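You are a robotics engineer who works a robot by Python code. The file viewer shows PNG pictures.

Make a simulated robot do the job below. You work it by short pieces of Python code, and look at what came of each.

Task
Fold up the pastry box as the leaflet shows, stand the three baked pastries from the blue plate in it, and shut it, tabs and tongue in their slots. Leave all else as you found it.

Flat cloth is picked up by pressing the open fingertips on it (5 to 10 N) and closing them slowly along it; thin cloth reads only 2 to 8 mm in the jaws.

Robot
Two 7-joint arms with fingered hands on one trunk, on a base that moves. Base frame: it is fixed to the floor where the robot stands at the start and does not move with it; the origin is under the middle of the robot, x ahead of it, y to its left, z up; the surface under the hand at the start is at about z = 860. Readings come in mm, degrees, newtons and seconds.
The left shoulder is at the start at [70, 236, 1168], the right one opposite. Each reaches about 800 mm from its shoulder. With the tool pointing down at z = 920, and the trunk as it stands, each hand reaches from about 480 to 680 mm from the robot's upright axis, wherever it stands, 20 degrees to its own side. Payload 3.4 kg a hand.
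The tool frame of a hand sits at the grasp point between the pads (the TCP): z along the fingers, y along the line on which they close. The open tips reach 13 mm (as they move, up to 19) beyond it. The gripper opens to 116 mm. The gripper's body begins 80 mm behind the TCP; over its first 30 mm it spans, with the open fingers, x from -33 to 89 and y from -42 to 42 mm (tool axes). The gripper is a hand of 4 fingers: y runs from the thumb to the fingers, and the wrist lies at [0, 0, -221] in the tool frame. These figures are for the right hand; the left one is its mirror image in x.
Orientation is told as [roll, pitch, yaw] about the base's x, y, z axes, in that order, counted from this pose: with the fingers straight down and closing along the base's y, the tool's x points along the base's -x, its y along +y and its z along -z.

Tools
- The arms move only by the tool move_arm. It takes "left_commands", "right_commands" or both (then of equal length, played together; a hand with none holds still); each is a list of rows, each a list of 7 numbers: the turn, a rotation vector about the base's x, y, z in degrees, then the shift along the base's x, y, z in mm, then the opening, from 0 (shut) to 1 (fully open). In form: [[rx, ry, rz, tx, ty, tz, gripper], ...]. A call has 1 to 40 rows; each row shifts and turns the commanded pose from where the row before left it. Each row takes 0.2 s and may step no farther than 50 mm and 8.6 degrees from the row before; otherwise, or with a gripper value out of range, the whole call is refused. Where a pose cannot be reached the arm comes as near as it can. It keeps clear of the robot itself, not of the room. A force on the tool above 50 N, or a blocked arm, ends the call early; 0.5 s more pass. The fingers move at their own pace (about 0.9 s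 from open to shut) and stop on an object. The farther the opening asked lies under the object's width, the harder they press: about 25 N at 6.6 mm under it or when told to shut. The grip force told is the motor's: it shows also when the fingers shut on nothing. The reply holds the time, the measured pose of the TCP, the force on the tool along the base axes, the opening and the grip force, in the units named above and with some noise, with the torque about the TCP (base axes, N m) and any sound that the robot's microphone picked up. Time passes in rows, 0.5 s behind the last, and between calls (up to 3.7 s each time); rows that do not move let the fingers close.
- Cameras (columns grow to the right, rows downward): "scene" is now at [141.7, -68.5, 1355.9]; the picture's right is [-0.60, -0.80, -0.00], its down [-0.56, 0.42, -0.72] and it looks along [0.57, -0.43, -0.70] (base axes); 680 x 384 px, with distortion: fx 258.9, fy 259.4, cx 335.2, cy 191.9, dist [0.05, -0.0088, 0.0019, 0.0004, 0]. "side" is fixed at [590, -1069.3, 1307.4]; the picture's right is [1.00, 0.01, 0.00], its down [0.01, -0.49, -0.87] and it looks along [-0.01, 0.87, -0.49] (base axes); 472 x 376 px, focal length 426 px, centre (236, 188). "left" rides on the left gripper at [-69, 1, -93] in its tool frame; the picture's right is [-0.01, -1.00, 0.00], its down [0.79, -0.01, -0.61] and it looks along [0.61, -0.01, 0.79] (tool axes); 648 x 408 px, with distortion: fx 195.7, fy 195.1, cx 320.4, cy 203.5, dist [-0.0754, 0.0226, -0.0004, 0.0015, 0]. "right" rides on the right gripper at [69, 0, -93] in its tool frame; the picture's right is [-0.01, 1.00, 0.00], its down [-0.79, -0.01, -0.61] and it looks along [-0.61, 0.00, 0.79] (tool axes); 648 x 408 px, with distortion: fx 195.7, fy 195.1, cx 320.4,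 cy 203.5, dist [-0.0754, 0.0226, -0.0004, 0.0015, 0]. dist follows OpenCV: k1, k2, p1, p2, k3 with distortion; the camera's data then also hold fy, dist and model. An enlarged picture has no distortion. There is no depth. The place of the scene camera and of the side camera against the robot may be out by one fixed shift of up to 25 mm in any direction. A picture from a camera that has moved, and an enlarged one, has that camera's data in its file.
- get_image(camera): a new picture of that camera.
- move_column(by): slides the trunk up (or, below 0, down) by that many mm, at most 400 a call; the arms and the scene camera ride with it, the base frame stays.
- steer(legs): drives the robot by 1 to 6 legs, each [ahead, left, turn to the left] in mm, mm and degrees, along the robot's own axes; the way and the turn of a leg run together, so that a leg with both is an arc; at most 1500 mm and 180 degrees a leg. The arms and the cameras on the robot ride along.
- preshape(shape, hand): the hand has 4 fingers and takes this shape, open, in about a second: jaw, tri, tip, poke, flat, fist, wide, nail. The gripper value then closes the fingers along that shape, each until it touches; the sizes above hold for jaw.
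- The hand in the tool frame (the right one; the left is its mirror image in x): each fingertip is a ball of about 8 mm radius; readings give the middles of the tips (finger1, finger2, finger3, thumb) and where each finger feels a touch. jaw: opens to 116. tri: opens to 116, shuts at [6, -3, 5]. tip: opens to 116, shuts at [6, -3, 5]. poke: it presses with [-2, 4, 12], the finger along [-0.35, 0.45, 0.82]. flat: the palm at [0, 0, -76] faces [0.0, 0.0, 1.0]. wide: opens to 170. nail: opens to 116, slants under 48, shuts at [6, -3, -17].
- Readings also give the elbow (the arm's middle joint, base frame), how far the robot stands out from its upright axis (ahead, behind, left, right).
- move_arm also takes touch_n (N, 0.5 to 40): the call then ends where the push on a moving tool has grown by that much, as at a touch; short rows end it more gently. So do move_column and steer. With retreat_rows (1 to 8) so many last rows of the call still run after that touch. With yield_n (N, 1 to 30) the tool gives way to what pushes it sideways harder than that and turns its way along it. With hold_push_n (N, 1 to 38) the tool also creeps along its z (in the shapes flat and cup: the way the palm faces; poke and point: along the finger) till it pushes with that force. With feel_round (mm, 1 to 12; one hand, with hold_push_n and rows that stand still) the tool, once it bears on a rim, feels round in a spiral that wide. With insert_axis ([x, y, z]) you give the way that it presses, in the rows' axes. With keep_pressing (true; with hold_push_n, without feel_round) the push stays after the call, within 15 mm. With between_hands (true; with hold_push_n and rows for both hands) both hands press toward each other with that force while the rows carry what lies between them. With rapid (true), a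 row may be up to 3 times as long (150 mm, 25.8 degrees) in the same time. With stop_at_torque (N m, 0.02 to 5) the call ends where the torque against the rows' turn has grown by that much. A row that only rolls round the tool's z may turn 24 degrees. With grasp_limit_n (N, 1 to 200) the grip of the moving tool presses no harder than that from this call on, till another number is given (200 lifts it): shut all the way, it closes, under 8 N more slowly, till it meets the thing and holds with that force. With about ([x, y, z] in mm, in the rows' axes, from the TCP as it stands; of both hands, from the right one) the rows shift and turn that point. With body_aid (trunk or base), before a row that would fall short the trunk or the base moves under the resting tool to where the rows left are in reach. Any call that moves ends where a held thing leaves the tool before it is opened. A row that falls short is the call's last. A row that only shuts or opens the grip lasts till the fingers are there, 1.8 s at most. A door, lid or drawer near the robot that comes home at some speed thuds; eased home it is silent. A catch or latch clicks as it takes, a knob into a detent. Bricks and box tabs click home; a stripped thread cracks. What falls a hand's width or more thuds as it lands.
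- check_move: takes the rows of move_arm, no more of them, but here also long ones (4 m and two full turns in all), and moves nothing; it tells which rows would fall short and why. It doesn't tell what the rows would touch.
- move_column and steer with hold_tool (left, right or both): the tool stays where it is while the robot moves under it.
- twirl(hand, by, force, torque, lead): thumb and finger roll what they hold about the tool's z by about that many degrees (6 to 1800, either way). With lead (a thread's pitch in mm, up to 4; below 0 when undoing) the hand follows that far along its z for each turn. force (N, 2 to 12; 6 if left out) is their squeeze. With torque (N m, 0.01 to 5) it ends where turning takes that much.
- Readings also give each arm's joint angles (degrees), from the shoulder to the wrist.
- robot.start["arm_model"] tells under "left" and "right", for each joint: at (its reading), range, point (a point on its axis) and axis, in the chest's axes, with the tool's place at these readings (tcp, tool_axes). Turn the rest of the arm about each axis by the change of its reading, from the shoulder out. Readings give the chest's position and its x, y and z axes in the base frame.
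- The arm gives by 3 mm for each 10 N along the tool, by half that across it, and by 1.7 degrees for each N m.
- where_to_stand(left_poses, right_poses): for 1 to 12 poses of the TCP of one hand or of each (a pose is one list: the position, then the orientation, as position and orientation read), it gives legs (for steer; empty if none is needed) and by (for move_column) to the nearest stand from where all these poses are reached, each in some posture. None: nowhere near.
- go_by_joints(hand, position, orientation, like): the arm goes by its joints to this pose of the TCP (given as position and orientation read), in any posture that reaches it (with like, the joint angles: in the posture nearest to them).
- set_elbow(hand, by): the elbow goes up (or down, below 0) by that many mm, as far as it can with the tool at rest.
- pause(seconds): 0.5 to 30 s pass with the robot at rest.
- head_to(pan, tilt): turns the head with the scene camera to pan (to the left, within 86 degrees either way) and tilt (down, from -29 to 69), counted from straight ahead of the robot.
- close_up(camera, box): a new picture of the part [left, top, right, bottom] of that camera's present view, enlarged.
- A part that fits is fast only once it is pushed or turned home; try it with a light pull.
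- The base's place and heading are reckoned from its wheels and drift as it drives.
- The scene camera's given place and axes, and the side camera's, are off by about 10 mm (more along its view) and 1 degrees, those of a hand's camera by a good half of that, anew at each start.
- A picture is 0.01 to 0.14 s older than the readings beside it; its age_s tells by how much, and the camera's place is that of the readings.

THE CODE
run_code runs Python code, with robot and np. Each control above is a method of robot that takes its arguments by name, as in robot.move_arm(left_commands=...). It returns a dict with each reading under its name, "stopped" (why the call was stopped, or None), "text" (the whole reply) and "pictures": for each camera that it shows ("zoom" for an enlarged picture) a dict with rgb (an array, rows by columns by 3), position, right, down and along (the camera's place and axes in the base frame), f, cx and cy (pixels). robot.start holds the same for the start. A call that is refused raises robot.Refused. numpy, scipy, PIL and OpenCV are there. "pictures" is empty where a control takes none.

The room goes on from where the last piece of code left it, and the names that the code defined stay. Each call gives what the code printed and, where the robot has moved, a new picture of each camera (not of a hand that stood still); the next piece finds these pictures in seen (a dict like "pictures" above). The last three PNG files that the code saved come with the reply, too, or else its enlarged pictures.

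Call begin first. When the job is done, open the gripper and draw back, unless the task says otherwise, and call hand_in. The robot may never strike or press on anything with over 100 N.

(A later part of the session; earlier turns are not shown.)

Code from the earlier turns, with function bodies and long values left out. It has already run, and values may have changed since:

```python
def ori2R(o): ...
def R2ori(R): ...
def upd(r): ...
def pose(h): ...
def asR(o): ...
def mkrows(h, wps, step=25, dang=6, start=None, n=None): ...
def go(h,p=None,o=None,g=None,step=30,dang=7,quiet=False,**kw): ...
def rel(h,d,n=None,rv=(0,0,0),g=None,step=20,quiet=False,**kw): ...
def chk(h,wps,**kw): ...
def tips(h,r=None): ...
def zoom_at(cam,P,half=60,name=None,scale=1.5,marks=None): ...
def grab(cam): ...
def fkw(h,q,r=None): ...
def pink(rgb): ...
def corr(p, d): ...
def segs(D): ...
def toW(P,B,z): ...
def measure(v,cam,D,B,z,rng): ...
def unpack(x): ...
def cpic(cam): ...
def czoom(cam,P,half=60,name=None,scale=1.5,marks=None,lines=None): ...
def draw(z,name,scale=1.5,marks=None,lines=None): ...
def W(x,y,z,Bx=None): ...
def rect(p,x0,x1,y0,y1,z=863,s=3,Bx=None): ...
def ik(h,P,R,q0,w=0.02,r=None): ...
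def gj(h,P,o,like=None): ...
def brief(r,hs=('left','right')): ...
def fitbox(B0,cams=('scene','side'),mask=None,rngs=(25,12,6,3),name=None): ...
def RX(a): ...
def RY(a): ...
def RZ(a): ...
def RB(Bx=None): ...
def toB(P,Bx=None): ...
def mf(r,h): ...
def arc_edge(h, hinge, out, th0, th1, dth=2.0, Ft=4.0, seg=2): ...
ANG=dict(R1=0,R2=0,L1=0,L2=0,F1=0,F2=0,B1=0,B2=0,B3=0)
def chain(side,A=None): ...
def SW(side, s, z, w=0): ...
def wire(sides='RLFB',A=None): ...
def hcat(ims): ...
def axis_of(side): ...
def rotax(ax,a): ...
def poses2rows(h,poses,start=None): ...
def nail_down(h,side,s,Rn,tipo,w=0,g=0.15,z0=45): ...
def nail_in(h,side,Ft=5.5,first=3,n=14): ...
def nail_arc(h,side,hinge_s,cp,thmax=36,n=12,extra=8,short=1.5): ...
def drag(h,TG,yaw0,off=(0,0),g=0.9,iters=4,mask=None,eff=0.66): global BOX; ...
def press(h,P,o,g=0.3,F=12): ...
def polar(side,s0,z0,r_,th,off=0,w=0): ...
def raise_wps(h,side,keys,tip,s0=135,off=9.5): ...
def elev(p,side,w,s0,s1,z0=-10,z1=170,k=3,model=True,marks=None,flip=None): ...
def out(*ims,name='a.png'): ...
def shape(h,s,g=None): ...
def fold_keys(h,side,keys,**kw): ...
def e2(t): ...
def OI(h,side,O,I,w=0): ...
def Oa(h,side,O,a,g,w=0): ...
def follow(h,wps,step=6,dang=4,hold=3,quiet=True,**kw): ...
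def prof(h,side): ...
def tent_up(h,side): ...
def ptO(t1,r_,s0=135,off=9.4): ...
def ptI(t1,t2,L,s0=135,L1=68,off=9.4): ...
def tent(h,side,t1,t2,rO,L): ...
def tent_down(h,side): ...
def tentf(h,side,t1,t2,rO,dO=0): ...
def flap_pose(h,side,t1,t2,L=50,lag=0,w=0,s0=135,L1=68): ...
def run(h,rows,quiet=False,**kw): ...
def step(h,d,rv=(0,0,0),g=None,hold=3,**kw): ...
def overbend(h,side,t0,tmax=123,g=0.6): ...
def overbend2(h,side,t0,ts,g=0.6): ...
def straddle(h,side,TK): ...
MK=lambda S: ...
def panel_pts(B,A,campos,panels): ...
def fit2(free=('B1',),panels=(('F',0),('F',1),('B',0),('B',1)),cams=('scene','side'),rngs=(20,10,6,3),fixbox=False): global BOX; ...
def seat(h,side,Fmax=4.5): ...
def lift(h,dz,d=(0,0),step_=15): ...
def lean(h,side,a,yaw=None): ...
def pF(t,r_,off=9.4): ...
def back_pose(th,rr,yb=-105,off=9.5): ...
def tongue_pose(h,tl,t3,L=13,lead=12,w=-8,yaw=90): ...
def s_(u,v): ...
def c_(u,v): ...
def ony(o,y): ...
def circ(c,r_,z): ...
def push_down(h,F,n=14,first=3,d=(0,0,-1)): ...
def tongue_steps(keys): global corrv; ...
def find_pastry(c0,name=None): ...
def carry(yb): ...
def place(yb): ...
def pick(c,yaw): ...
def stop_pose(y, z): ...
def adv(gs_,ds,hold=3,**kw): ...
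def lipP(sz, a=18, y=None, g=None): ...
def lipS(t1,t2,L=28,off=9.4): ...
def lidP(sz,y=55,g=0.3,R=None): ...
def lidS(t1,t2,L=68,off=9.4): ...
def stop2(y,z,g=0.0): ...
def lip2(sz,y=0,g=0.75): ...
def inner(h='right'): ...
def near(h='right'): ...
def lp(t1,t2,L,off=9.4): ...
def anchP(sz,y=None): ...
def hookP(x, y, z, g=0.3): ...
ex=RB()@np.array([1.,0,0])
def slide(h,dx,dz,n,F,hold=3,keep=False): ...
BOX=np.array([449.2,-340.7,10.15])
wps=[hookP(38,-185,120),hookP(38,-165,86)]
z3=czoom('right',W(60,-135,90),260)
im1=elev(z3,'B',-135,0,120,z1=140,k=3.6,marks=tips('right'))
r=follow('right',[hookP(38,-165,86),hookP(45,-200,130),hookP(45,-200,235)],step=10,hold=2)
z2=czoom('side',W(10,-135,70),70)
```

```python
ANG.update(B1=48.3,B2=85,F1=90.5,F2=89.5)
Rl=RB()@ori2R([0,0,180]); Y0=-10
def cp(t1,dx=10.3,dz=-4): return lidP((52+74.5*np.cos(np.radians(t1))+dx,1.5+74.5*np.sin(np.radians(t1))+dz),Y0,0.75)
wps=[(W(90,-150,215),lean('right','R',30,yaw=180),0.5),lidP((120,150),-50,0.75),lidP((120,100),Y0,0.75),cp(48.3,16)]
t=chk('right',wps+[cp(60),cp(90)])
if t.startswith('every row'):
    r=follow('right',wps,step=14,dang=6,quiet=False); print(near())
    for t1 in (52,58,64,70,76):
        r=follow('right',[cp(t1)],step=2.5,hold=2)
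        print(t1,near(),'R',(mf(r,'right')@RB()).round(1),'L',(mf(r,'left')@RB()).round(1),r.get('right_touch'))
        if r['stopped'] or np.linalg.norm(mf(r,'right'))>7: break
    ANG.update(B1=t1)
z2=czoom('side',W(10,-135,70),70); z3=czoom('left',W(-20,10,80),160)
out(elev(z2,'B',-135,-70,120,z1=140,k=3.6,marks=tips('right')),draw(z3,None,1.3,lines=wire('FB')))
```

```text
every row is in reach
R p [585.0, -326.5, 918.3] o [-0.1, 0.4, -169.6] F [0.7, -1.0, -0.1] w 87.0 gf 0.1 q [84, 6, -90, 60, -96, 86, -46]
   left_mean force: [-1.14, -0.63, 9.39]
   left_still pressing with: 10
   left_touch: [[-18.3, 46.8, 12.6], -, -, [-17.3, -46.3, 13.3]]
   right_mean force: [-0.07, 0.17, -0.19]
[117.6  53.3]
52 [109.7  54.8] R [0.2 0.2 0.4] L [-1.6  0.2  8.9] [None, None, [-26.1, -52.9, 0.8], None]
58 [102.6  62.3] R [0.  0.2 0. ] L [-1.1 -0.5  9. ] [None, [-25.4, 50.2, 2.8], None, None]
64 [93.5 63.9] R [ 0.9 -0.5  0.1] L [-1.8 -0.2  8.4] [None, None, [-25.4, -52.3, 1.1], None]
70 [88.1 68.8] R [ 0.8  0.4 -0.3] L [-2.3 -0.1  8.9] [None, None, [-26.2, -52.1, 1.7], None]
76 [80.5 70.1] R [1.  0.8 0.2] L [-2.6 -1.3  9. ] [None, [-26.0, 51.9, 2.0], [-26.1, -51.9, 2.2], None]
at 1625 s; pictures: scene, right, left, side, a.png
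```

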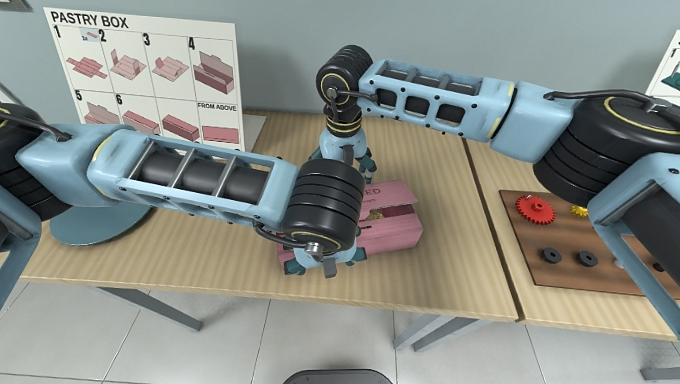

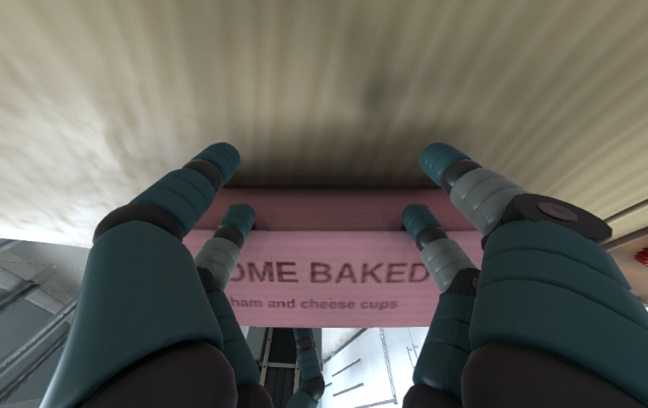

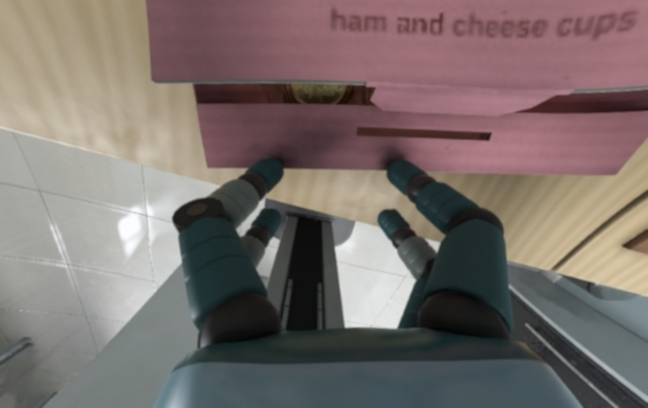

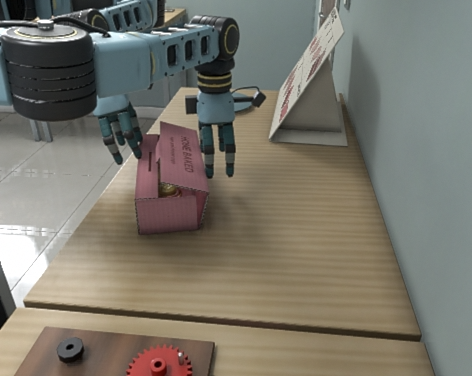

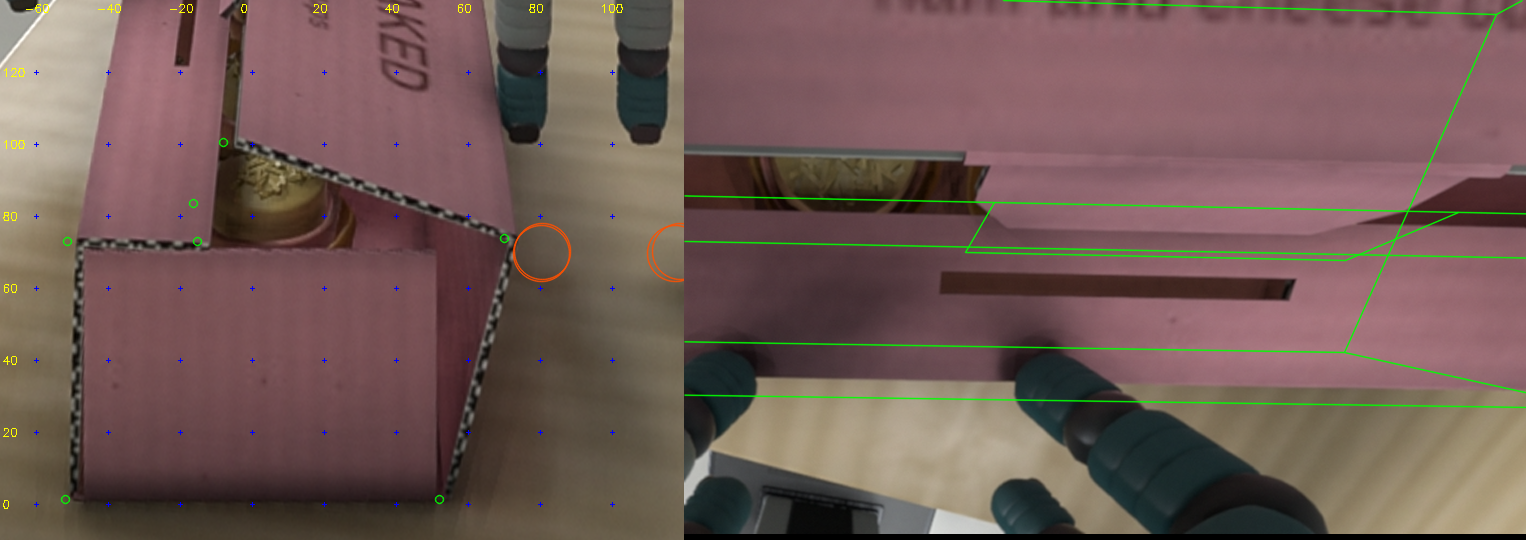

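```python
BOX[:2]+=1.2*ex[:2]; ANG.update(F1=91.5,F2=88.5)
ims=[]
for t1 in (79,81.5,83.5):
    r=follow('right',[cp(t1,9.8,-3)],step=1.0,hold=3)
    print(t1,near(),'R',(mf(r,'right')@RB()).round(1),'L',(mf(r,'left')@RB()).round(1),r.get('right_touch'))
    z3=czoom('left',W(-25,5,80),110); ims.append(draw(z3,None,0.8))
    if r['stopped'] or np.linalg.norm(mf(r,'right'))>7: break
ANG.update(B1=t1)
z2=czoom('side',W(0,-100,75),55)
out(elev(z2,'B',-135,-70,90,z1=140,k=3.6,marks=tips('right')),*ims[1:])
```

```text
79 [77.2 70.4] R [ 1.6  0.8 -0.1] L [-2.3 -0.8  8.5] [None, None, [-25.2, -52.7, 1.9], None]
81.5 [72.5 73.4] R [ 1.3 -0.7 -0.5] L [-2.6 -1.2  9. ] [None, None, [-25.2, -50.7, 2.4], None]
83.5 [70.1 72.5] R [ 1.9 -0.6  0.5] L [-3.1 -1.5  8.7] [None, [-25.4, 52.3, 2.2], [-25.6, -53.2, 2.8], None]
at 1630 s; pictures: scene, right, side, a.png
```

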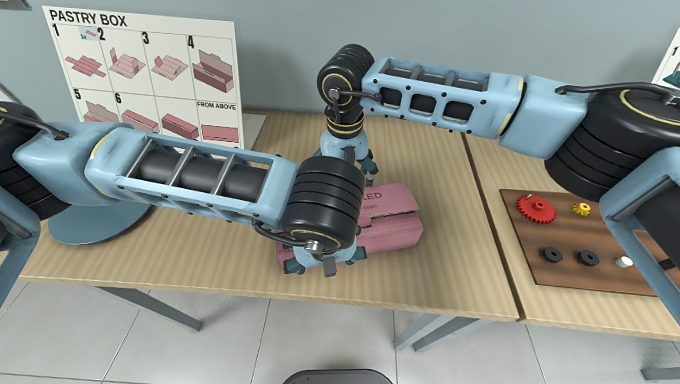

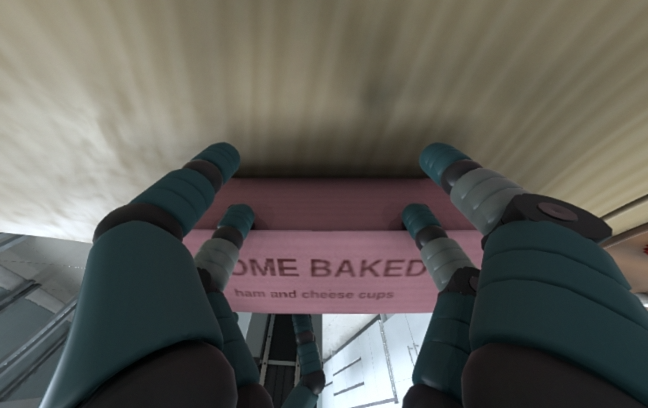

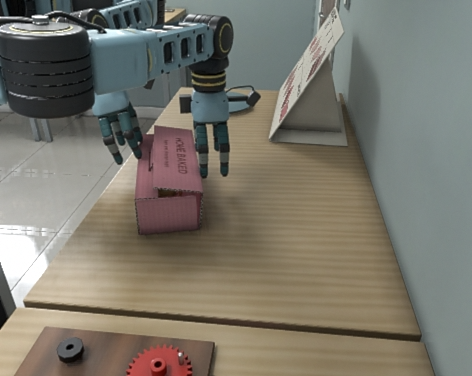

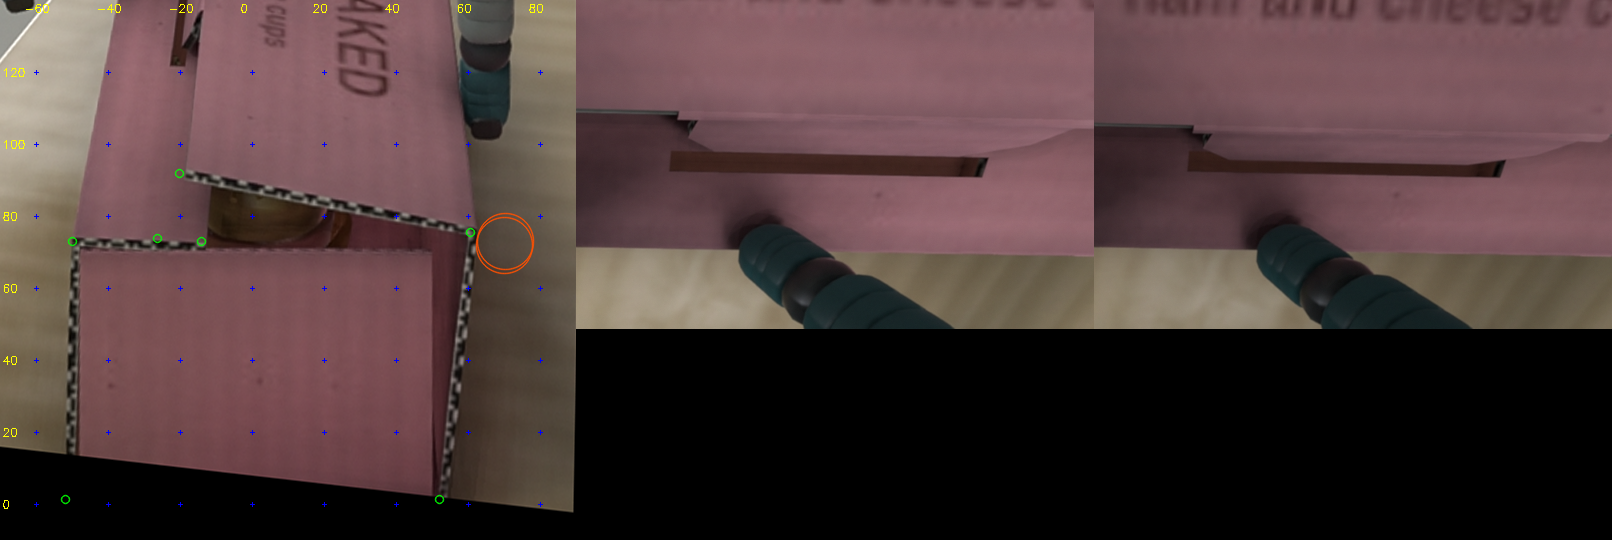

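```python
ims=[]
for t1 in (85,86.3):
    r=follow('right',[cp(t1,9.8,-2.5)],step=0.8,hold=3)
    print(t1,near(),'R',(mf(r,'right')@RB()).round(1),'L',(mf(r,'left')@RB()).round(1),r.get('right_touch'))
    z3=czoom('left',W(-25,5,80),110); ims.append(draw(z3,None,0.8))
    if r['stopped'] or np.linalg.norm(mf(r,'right'))>7: break
ANG.update(B1=t1)
z2=czoom('side',W(0,-100,75),55)
out(elev(z2,'B',-135,-70,90,z1=140,k=3.6,marks=tips('right')),*ims)
```

```text
85 [67.7 72.4] R [1.7 0.7 0.3] L [-2.9 -1.6  8.7] [None, None, [-25.7, -52.3, 1.5], None]
86.3 [66.7 72.4] R [ 1.4  0.2 -0.2] L [-2.9 -1.6  8.8] [None, [-25.3, 51.5, 3.4], [-25.1, -51.0, 3.1], None]
at 1632 s; pictures: scene, right, side, a.png
```

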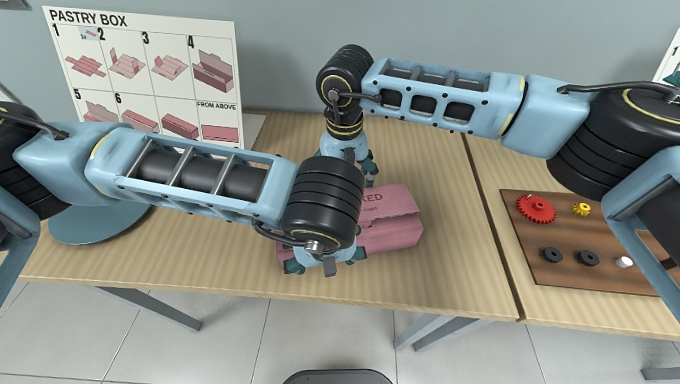

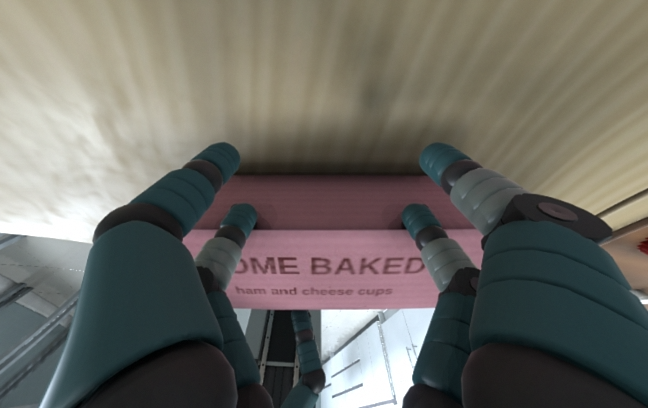

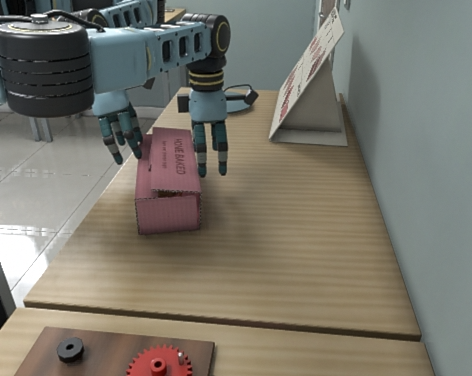

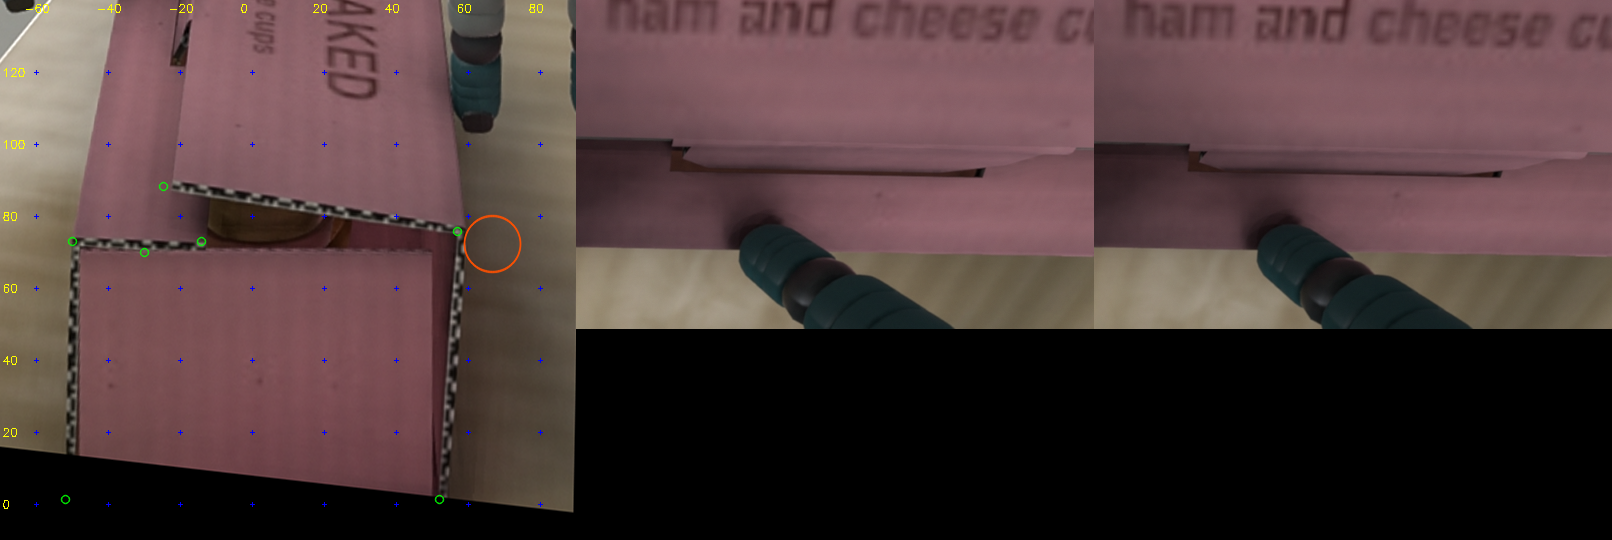

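```python
def two(hold,dz,yaw,pitch=8,g=0.75):
    D=2*(58*g+8); h=np.sqrt(D*D-dz*dz); a=np.radians(yaw)
    v=np.array([h*np.sin(a),-h*np.cos(a),dz])/D          # from the holding tip to the pressing tip (box frame)
    back=np.array([np.cos(a),np.sin(a),0])
    zt=np.array([0,0,-1.])*np.cos(np.radians(pitch))+back*np.sin(np.radians(pitch)); zt-=v*(zt@v); zt/=np.linalg.norm(zt)
    R0=ori2R([0,0,180]); yt=v*np.sign(R0[:,1]@np.array([0,-1.,0])); xt=np.cross(yt,zt)
    Rb=np.stack([xt,yt,zt],1)
    tl=np.array([-19*np.sign(R0[0,0]),-(D/2)*np.sign(R0[:,1]@np.array([0,-1.,0])),4.5])
    Pb=np.array(hold,float)-Rb@tl
    return W(*Pb),RB()@Rb,g
T=toB(tips('right')); print(T.round(1).tolist())
hold0=T[np.argmax(T[:,1]-T[:,0])].copy(); print(hold0)
P,R,g=two(hold0,0,0,0); print(P.round(1),R2ori(R).round(1),pose('right')[0])
H=[66.5,hold0[1],72.0]
wps=[two(H,8,0,2),two(H,16,0,4),two(H,25,0,5),two(H,25,-10,6),two(H,25,-20,7),two(H,25,-30,8)]
t=chk('right',wps+[two([64,hold0[1],72],12,-30)]); print(t)
```

```text
[[103.9, -60.4, 72.9], [66.7, -61.0, 72.5], [66.6, 41.8, 72.2], [104.7, 42.2, 72.9]]
[66.6214547  41.76676767 72.24365807]
[ 536.4 -335.   936.7] [   0.     0.  -169.8] [ 536.5 -335.   937.5]
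every row is in reach
every row is in reach
right fingertips at the last pose, as now bent (base frame): [[507.0, -396.0, 949.0], [471.0, -385.0, 944.0], [506.0, -289.0, 931.0], [542.0, -300.0, 936.0]]
at 1632 s; pictures: scene, side
```

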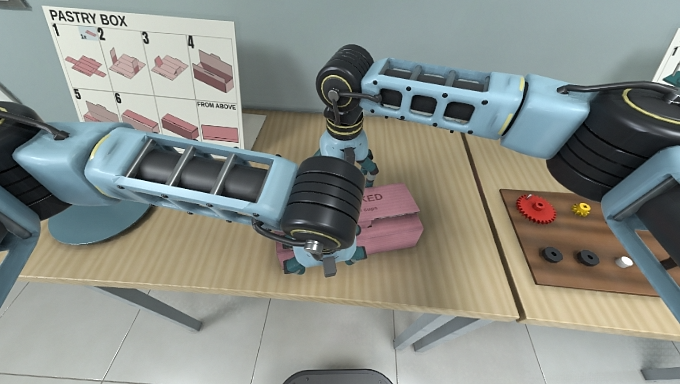

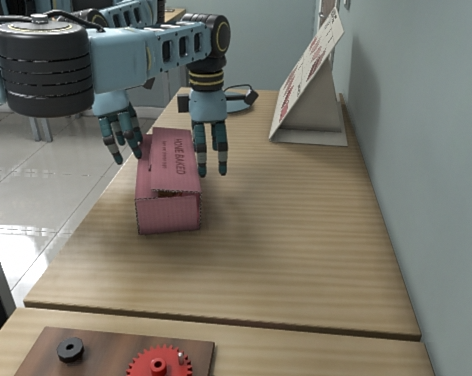

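```python
def rep(r,tag=''):
    T=toB(tips('right')); print(tag,'hold',T[2].round(1),'press',T[1].round(1),'R',(mf(r,'right')@RB()).round(1),'L',(mf(r,'left')@RB()).round(1),r.get('right_touch'),r.get('heard'))
H=[66.4,41.8,72.0]
for wp,tag in (([two(H,6,0,1),two(H,12,0,2)],'roll'),([two(H,18,0,3),two(H,24,0,4)],'roll2'),([two(H,24,-7,4),two(H,24,-14,5)],'yaw'),([two(H,24,-20,5),two(H,24,-27,5)],'yaw2')):
    r=follow('right',wp,step=2,dang=1.5,hold=3); rep(r,tag)
    if r['stopped'] or np.linalg.norm(mf(r,'right'))>5: break
z2=czoom('side',W(0,-100,75),55); z3=czoom('left',W(-25,5,80),130); z4=czoom('side',W(0,0,160),100)
out(elev(z2,'B',-135,-70,90,z1=140,k=3.3,marks=tips('right')),draw(z3,None,0.9),draw(z4,None,1.1))
```

```text
roll hold [66.9 42.4 72. ] press [ 66.4 -59.5  83.8] R [ 1.4 -0.4  0.6] L [-2.7 -1.2  8.4] [None, None, [-25.0, -52.1, 2.0], None] None
roll2 hold [67.  40.6 69.4] press [ 66.4 -59.2  93.9] R [1.6 0.4 1. ] L [-2.6 -1.1  9.2] [None, None, [-24.9, -52.3, -0.1], None] None
yaw hold [66.1 43.5 72.6] press [ 42.5 -54.4  95.5] R [ 1.2 -1.   0.6] L [-2.5 -1.3  9. ] [None, None, [-24.5, -51.1, 1.6], None] None
yaw2 hold [65.8 42.4 70. ] press [ 20.6 -47.   94.2] R [1.5 0.2 0.6] L [-2.5 -1.   8.7] [None, None, [-25.0, -48.8, 2.0], None] None
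at 1641 s; pictures: scene, right, side, a.png
```

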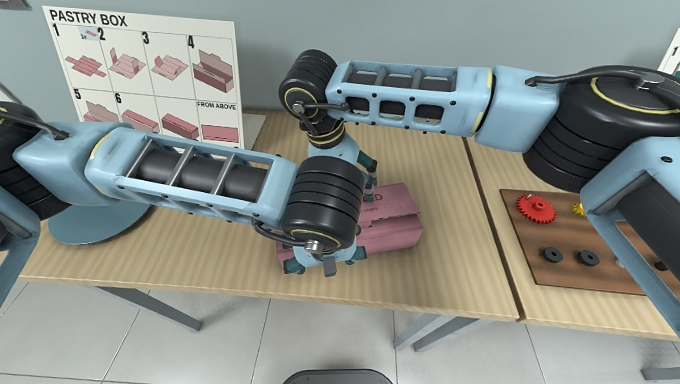

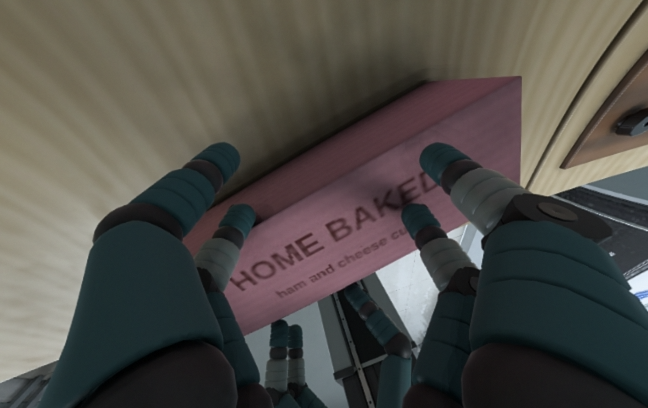

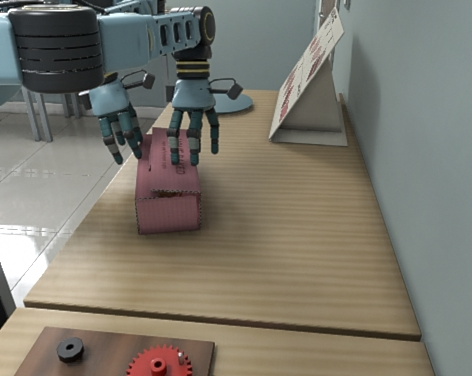

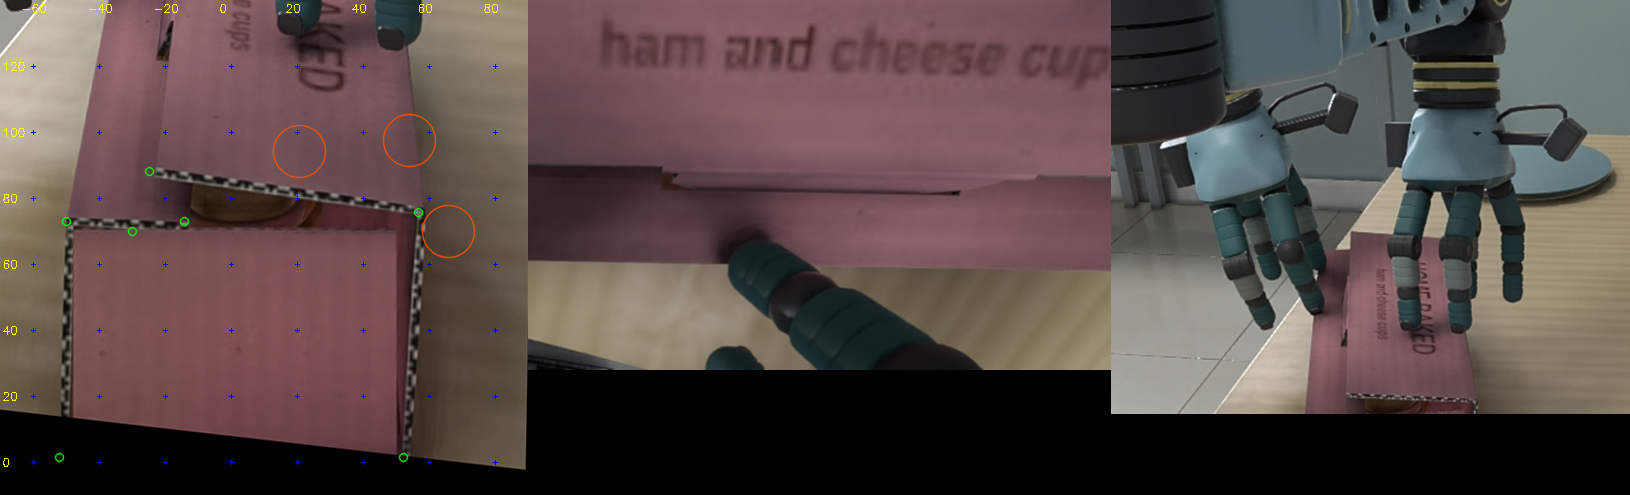

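```python
for hx,dz in ((65.7,20),(65.3,18),(64.9,16),(64.5,14.3)):
    r=follow('right',[two([hx,42,71],dz,-28,5)],step=1,dang=0.7,hold=3); rep(r,dz)
    if r['stopped'] or np.linalg.norm(mf(r,'right'))>8 or r.get('heard'): break
z2=czoom('side',W(0,-100,75),55); z3=czoom('left',W(-25,5,80),130)
ANG.update(B1=88,B2=92)
out(elev(z2,'B',-135,-70,90,z1=140,k=3.6,marks=tips('right')),draw(z3,None,1.2))
```

```text
20 hold [65.8 40.5 68.7] press [ 18.3 -48.7  88.4] R [ 1.  -0.   0.2] L [-2.5 -1.   8.6] [None, None, [-25.2, -47.3, 2.7], None] None
18 hold [67.1 42.8 71.2] press [ 19.  -46.1  88.8] R [ 1.6 -0.5 -0.3] L [-2.6 -1.2  9. ] [None, None, [-24.9, -48.9, 2.6], None] None
16 hold [63.9 43.5 70.7] press [ 16.2 -46.3  86.1] R [ 1.1 -0.1  0.6] L [-2.6 -1.3  8.6] [None, None, [-25.2, -48.7, 3.0], None] None
R p [508.9, -342.7, 944.7] o [8.1, 4.5, 163.0] F [0.0, 0.1, 1.1] w 86.8 gf 0.1 q [89, 12, -93, 85, -95, 95, 0]
   left_mean force: [-2.07, -1.88, 8.54]
   left_still pressing with: 10
   left_touch: [[-18.8, 39.4, 12.4], -, -, [-18.2, -43.6, 12.9]]
   right_mean force: [0.44, 0.83, 0.69]
   right_touch: [-, [-18.6, 51.0, 11.7], [-24.9, -48.9, 2.9], -]
   heard: click, click, click, click
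14.3 hold [64.3 40.8 70.7] press [ 16.5 -50.7  85.9] R [0.6 0.7 0.7] L [-2.4 -1.5  8.5] [None, [-18.6, 51.0, 11.7], [-24.9, -48.9, 2.9], None] click, click, click, click
at 1647 s; pictures: scene, right, side, a.png
```

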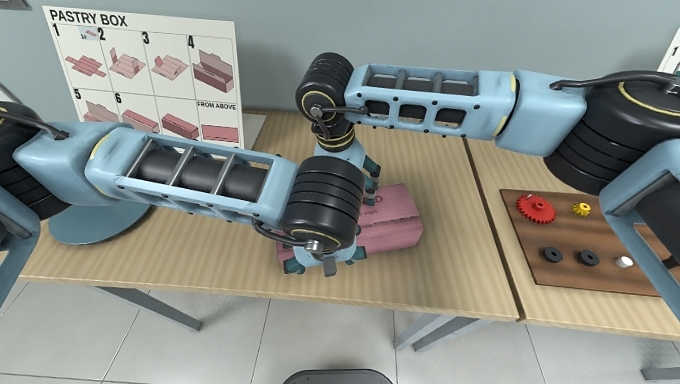

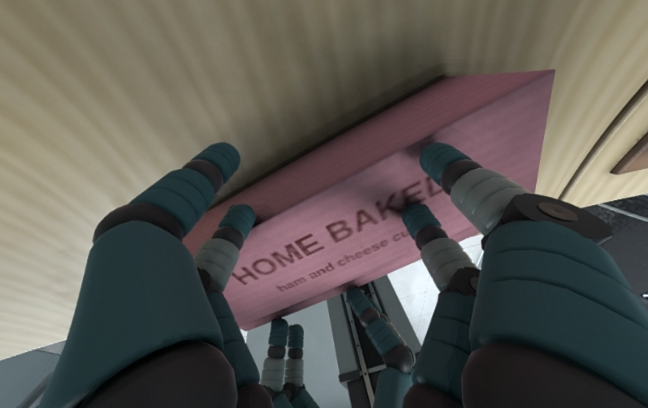

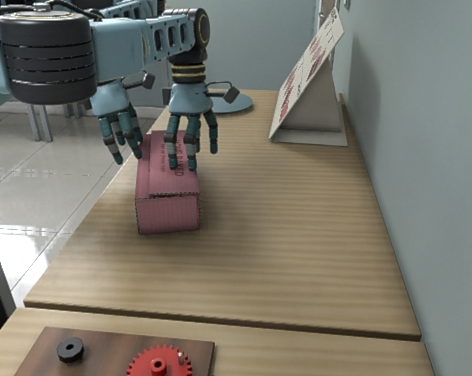

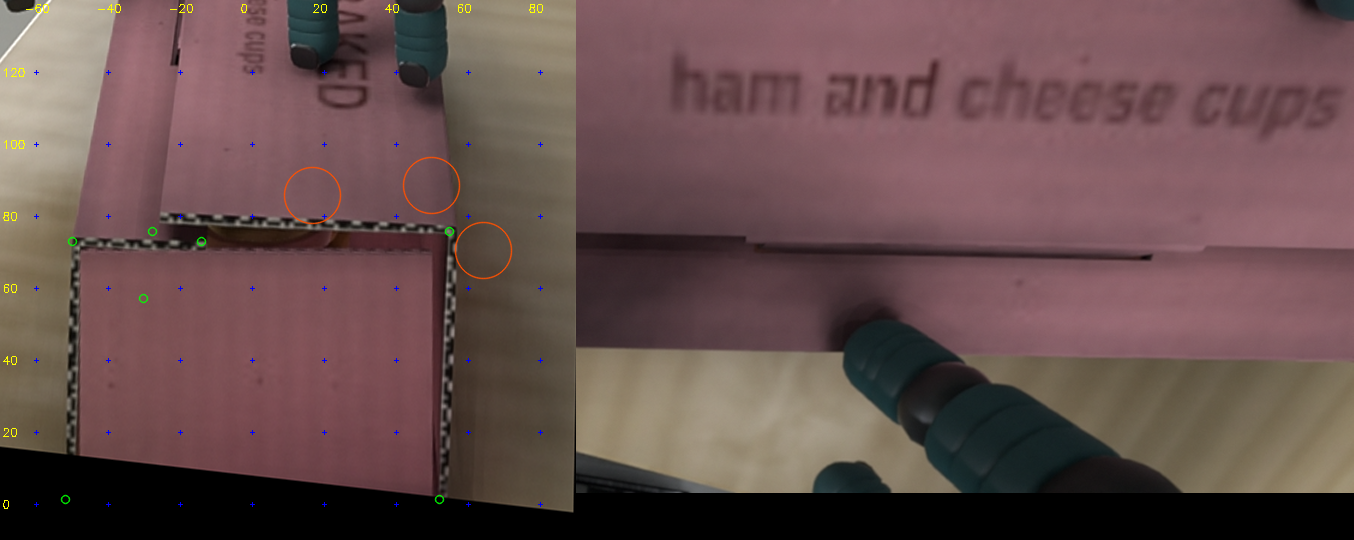

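```python
for i in range(6):
    r=step('right',[0,0,-1.0],hold=4); rep(r,i)
    if r['stopped'] or mf(r,'right')[2]>4.5: break
z2=czoom('side',W(0,-100,75),55); z3=czoom('left',W(-25,5,80),130)
out(elev(z2,'B',-135,-70,90,z1=140,k=3.6,marks=tips('right')),draw(z3,None,1.2))
```

```text
0 hold [63.6 41.3 70.6] press [ 16.6 -48.8  86.2] R [1.  0.6 1.6] L [-2.3 -1.   8.3] [None, [-21.5, 53.8, 12.3], [-25.9, -47.6, 1.5], None] None
1 hold [63.8 41.4 70.2] press [ 15.9 -48.9  85. ] R [-0.2  0.8  3. ] L [-1.1 -1.   9.8] [None, [-22.6, 55.7, 11.5], [-25.3, -48.4, 1.3], None] None
2 hold [63.9 41.1 69.6] press [ 16.2 -50.1  85.6] R [-0.3 -0.1  4.2] L [-0.9 -0.9  9.3] [None, [-22.8, 56.6, 12.4], [-25.4, -48.0, 1.6], None] None
3 hold [63.1 42.6 69.4] press [ 14.3 -48.2  84.9] R [-1.5  0.3  5.6] L [-1.1 -1.1 10.7] [None, [-22.9, 56.3, 11.6], [-25.2, -48.9, 2.0], None] None
at 1651 s; pictures: scene, side, a.png
```

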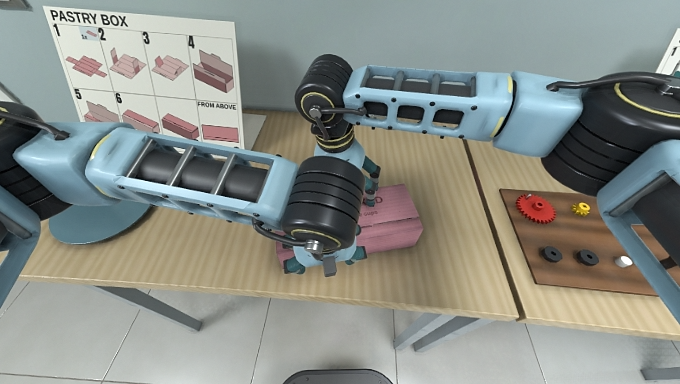

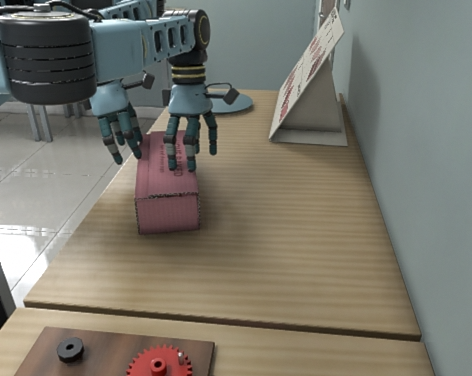

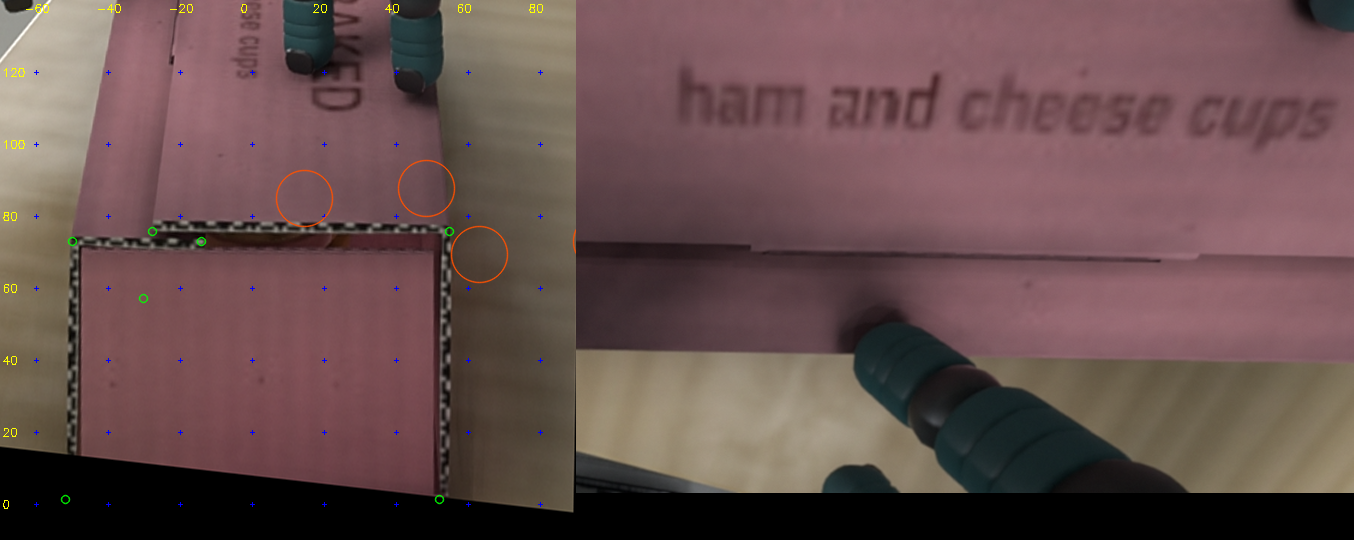

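```python
for i in range(4):
    r=step('right',[0,0,-0.9],hold=4); rep(r,i)
    if r['stopped'] or mf(r,'right')[2]>8.5: break
r=upd(robot.pause(seconds=20)); rep(r,'held')
z2=czoom('side',W(0,-135,72),30); z3=czoom('left',W(-25,5,80),130)
out(elev(z2,'B',-135,-60,60,z0=45,z1=100,k=7,marks=tips('right')),draw(z3,None,1.0))
```

```text
0 hold [63.3 41.3 68. ] press [ 14.6 -48.3  83.5] R [-0.7  0.1  6.4] L [-2.3 -1.1 10.1] [None, [-23.1, 56.9, 12.1], [-24.5, -47.7, 2.4], None] None
1 hold [63.4 41.3 67.7] press [ 14.7 -48.4  83.4] R [-1.7  0.4  7.7] L [-1.4 -1.6 10. ] [None, [-23.5, 56.5, 12.0], [-24.4, -47.6, 2.2], None] None
2 hold [63.1 42.4 67.1] press [ 14.9 -48.4  83.3] R [-1.6  0.5  8.6] L [-2.4 -1.1 10.7] [None, [-22.3, 55.8, 11.7], [-25.5, -47.8, 3.2], None] None
held hold [63.9 41.2 68.5] press [ 14.9 -49.7  83.3] R [-1.8 -0.2  8.1] L [-2.1 -1.1 10.4] [None, [-21.8, 56.1, 11.9], None, None] None
at 1675 s; pictures: scene, side, a.png
```

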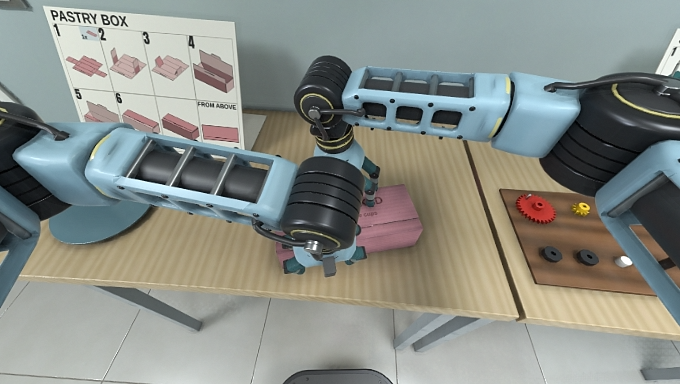

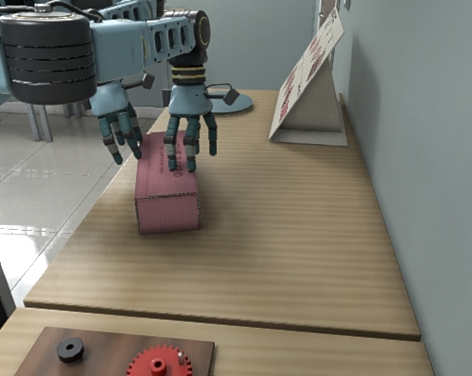

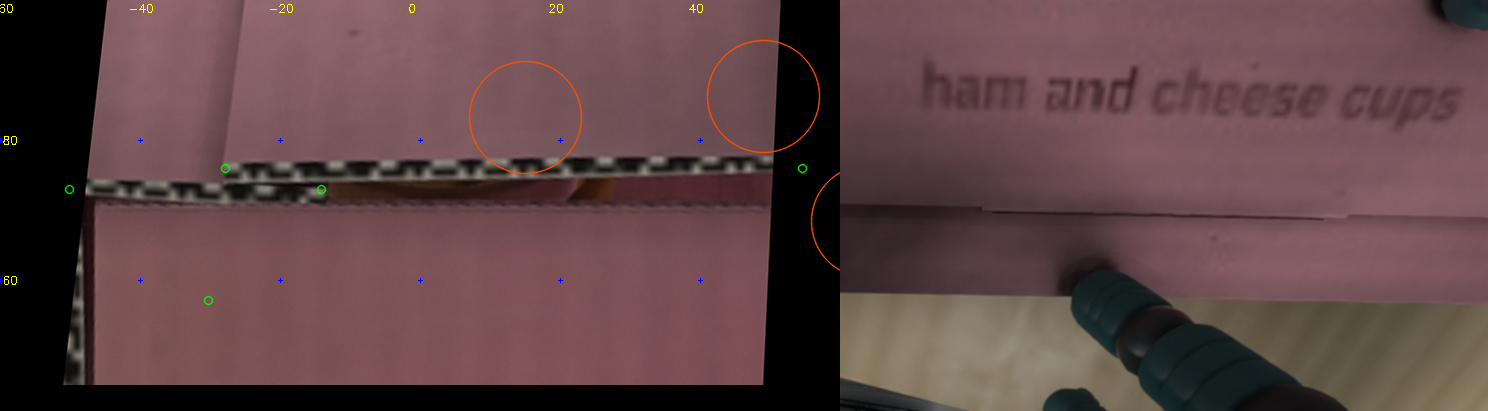

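```python
for i in range(4):
    r=rel('left',[0,0,1.5],n=2,quiet=True); print('L',np.round(np.array(r['left_ft_force'])@RB(),1),r.get('heard'))
r=lift('left',25,d=tuple(-ex[:2]*8),step_=5)
r=run('right',[[0,0,0,0,0,0,0.75]]*3,quiet=True); rep(r,'left off')
z2=czoom('side',W(0,-135,55),50); im1=elev(z2,'B',-135,-70,70,z0=-5,z1=100,k=4.5)
for i in range(5):
    r=step('right',np.array([0,0,1.3])+ex*0.3,hold=2); rep(r,i)
r=lift('right',35,d=tuple(ex[:2]*8),step_=5)
r=upd(robot.pause(seconds=3)); print(r.get('heard'))
z2=czoom('side',W(0,-135,55),50); im2=elev(z2,'B',-135,-70,70,z0=-5,z1=100,k=4.5)
z3=czoom('left',W(-25,5,80),110)
out(im1,im2,draw(z3,None,0.9))
```

```text
L [-1.6 -0.1  5.6] None
L [-1.4 -1.   2.9] None
STOP: stopped in row 2 (left hand): the held thing left the tool; the commanded pose is now the measured one
L p [374.3, -298.3, 942.0] o [0.1, -12.3, 10.2] F [-0.8, -0.2, 1.2] w 67.8 gf 0.0 q [85, 24, -92, 127, -107, 95, 23]
   left_touch: [[-16.6, 47.7, 13.6], -, -, -]
   right_touch: [-, [-22.0, 53.8, 12.0], [-24.8, -48.6, 3.5], -]
L [-0.8 -0.1  1.2] None
L [-0.6 -0.4  0. ] None
left off hold [62.3 42.9 66.9] press [ 15.6 -46.7  83. ] R [0.6 0.  3. ] L [ 0.2 -0.1  0.4] [None, [-21.1, 53.8, 11.8], None, None] None
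0 hold [65.6 40.9 67.8] press [ 17.7 -47.6  83.2] R [-0.5  0.4  0.3] L [0.4 0.1 0.2] None None
1 hold [64.6 40.  69.9] press [ 16.1 -49.1  86.5] R [-0.1 -0.1 -0.6] L [ 0.1 -0.2  0. ] None None
2 hold [65.4 40.  70.3] press [ 16.9 -49.2  86.9] R [-0.2  0.1 -0.4] L [0.1 0.5 0.3] None None
3 hold [65.7 40.3 70.7] press [ 17.2 -48.8  87.3] R [-0.1 -0.4  0.1] L [-0.1  0.2  0.1] None None
4 hold [65.5 40.  73.8] press [ 17.  -49.2  90.4] R [ 0.1 -0.2 -0.1] L [-0.5  0.3 -0.3] None None
None
at 1691 s; pictures: scene, right, left, side, a.png
```

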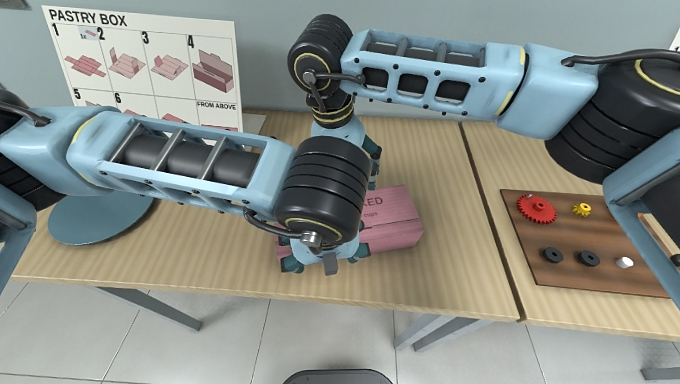

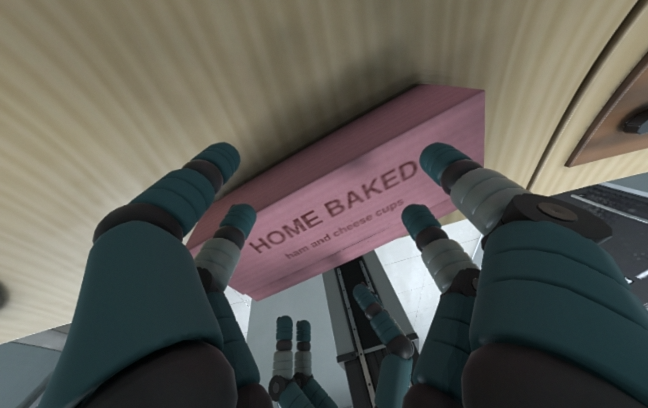

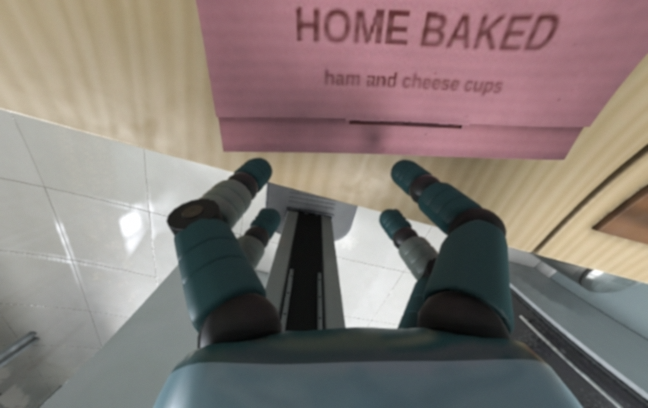

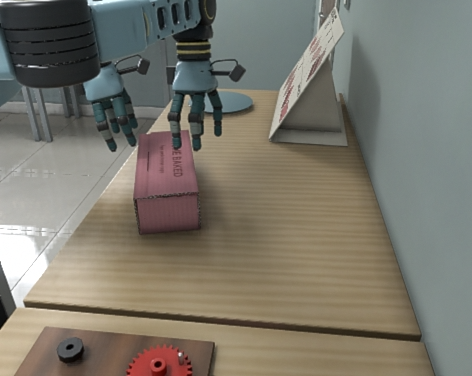

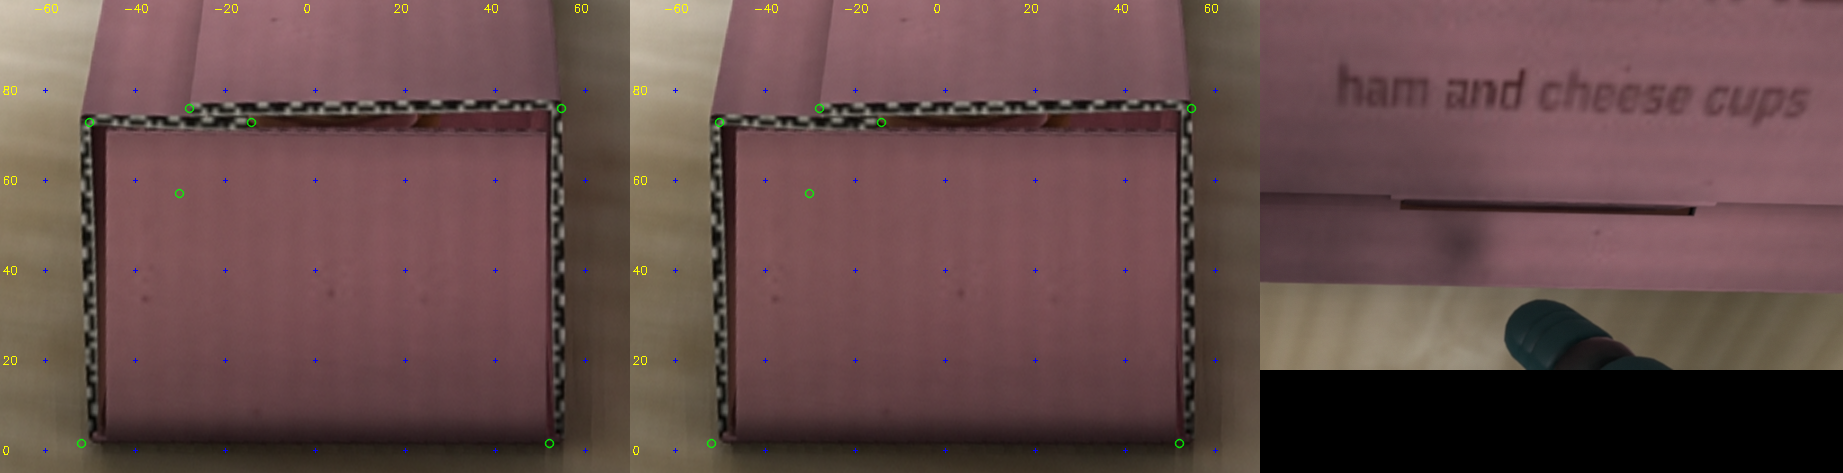

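```python
wr=[(W(70,-40,190),RB()@ori2R([0,0,165]),0.75),(W(20,-270,190),lean('right','R',15,yaw=180),0.75)]
t=chk('right',wr)
if t.startswith('every row'): r=follow('right',wr,step=15,dang=5,quiet=False)
wl=[anchP((55,170)),(W(-20,140,190),lean('left','F',0,yaw=0),0.6),(W(10,270,190),lean('left','L',15,yaw=0),0.6)]
t=chk('left',wl)
if t.startswith('every row'): r=follow('left',wl,step=15,dang=5,quiet=False)
r=upd(robot.pause(seconds=30)); print(r.get('heard'))
r=upd(robot.pause(seconds=30)); print(r.get('heard'))
ANG.update(F1=89,F2=91.5,B1=89.5,B2=91)
Vs=fit2(free=('B1','F1'),rngs=(5,3),cams=('scene','side'))
z1=czoom('scene',W(0,0,50),100); z2=czoom('side',W(0,-135,55),50)
out(draw(z1,None,1.5),elev(z2,'B',-135,-70,70,z0=-5,z1=100,k=4.5))
```

```text
every row is in reach
R p [518.5, -603.4, 1048.5] o [-15.0, 0.4, -169.8] F [-0.9, 0.7, -0.3] w 86.5 gf 0.1 q [87, 63, -73, 95, -76, 98, -65]
   left_mean force: [-0.1, -0.13, 0.16]
   right_mean force: [0.01, 0.02, 0.13]
every row is in reach
L p [412.0, -74.1, 1048.5] o [-15.0, -0.3, 10.1] F [-0.2, -0.1, -0.3] w 67.7 gf 0.1 q [83, 82, -68, 128, -74, 90, -32]
   left_mean force: [0.43, 0.65, -0.16]
   right_mean force: [0.11, 0.38, -0.33]
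None
None
box [ 450.  -339.4   10.7] {'B1': 88.9, 'F1': 88.2} n 66 med 0.42
at 1761 s; pictures: scene, right, left, side, a.png
```

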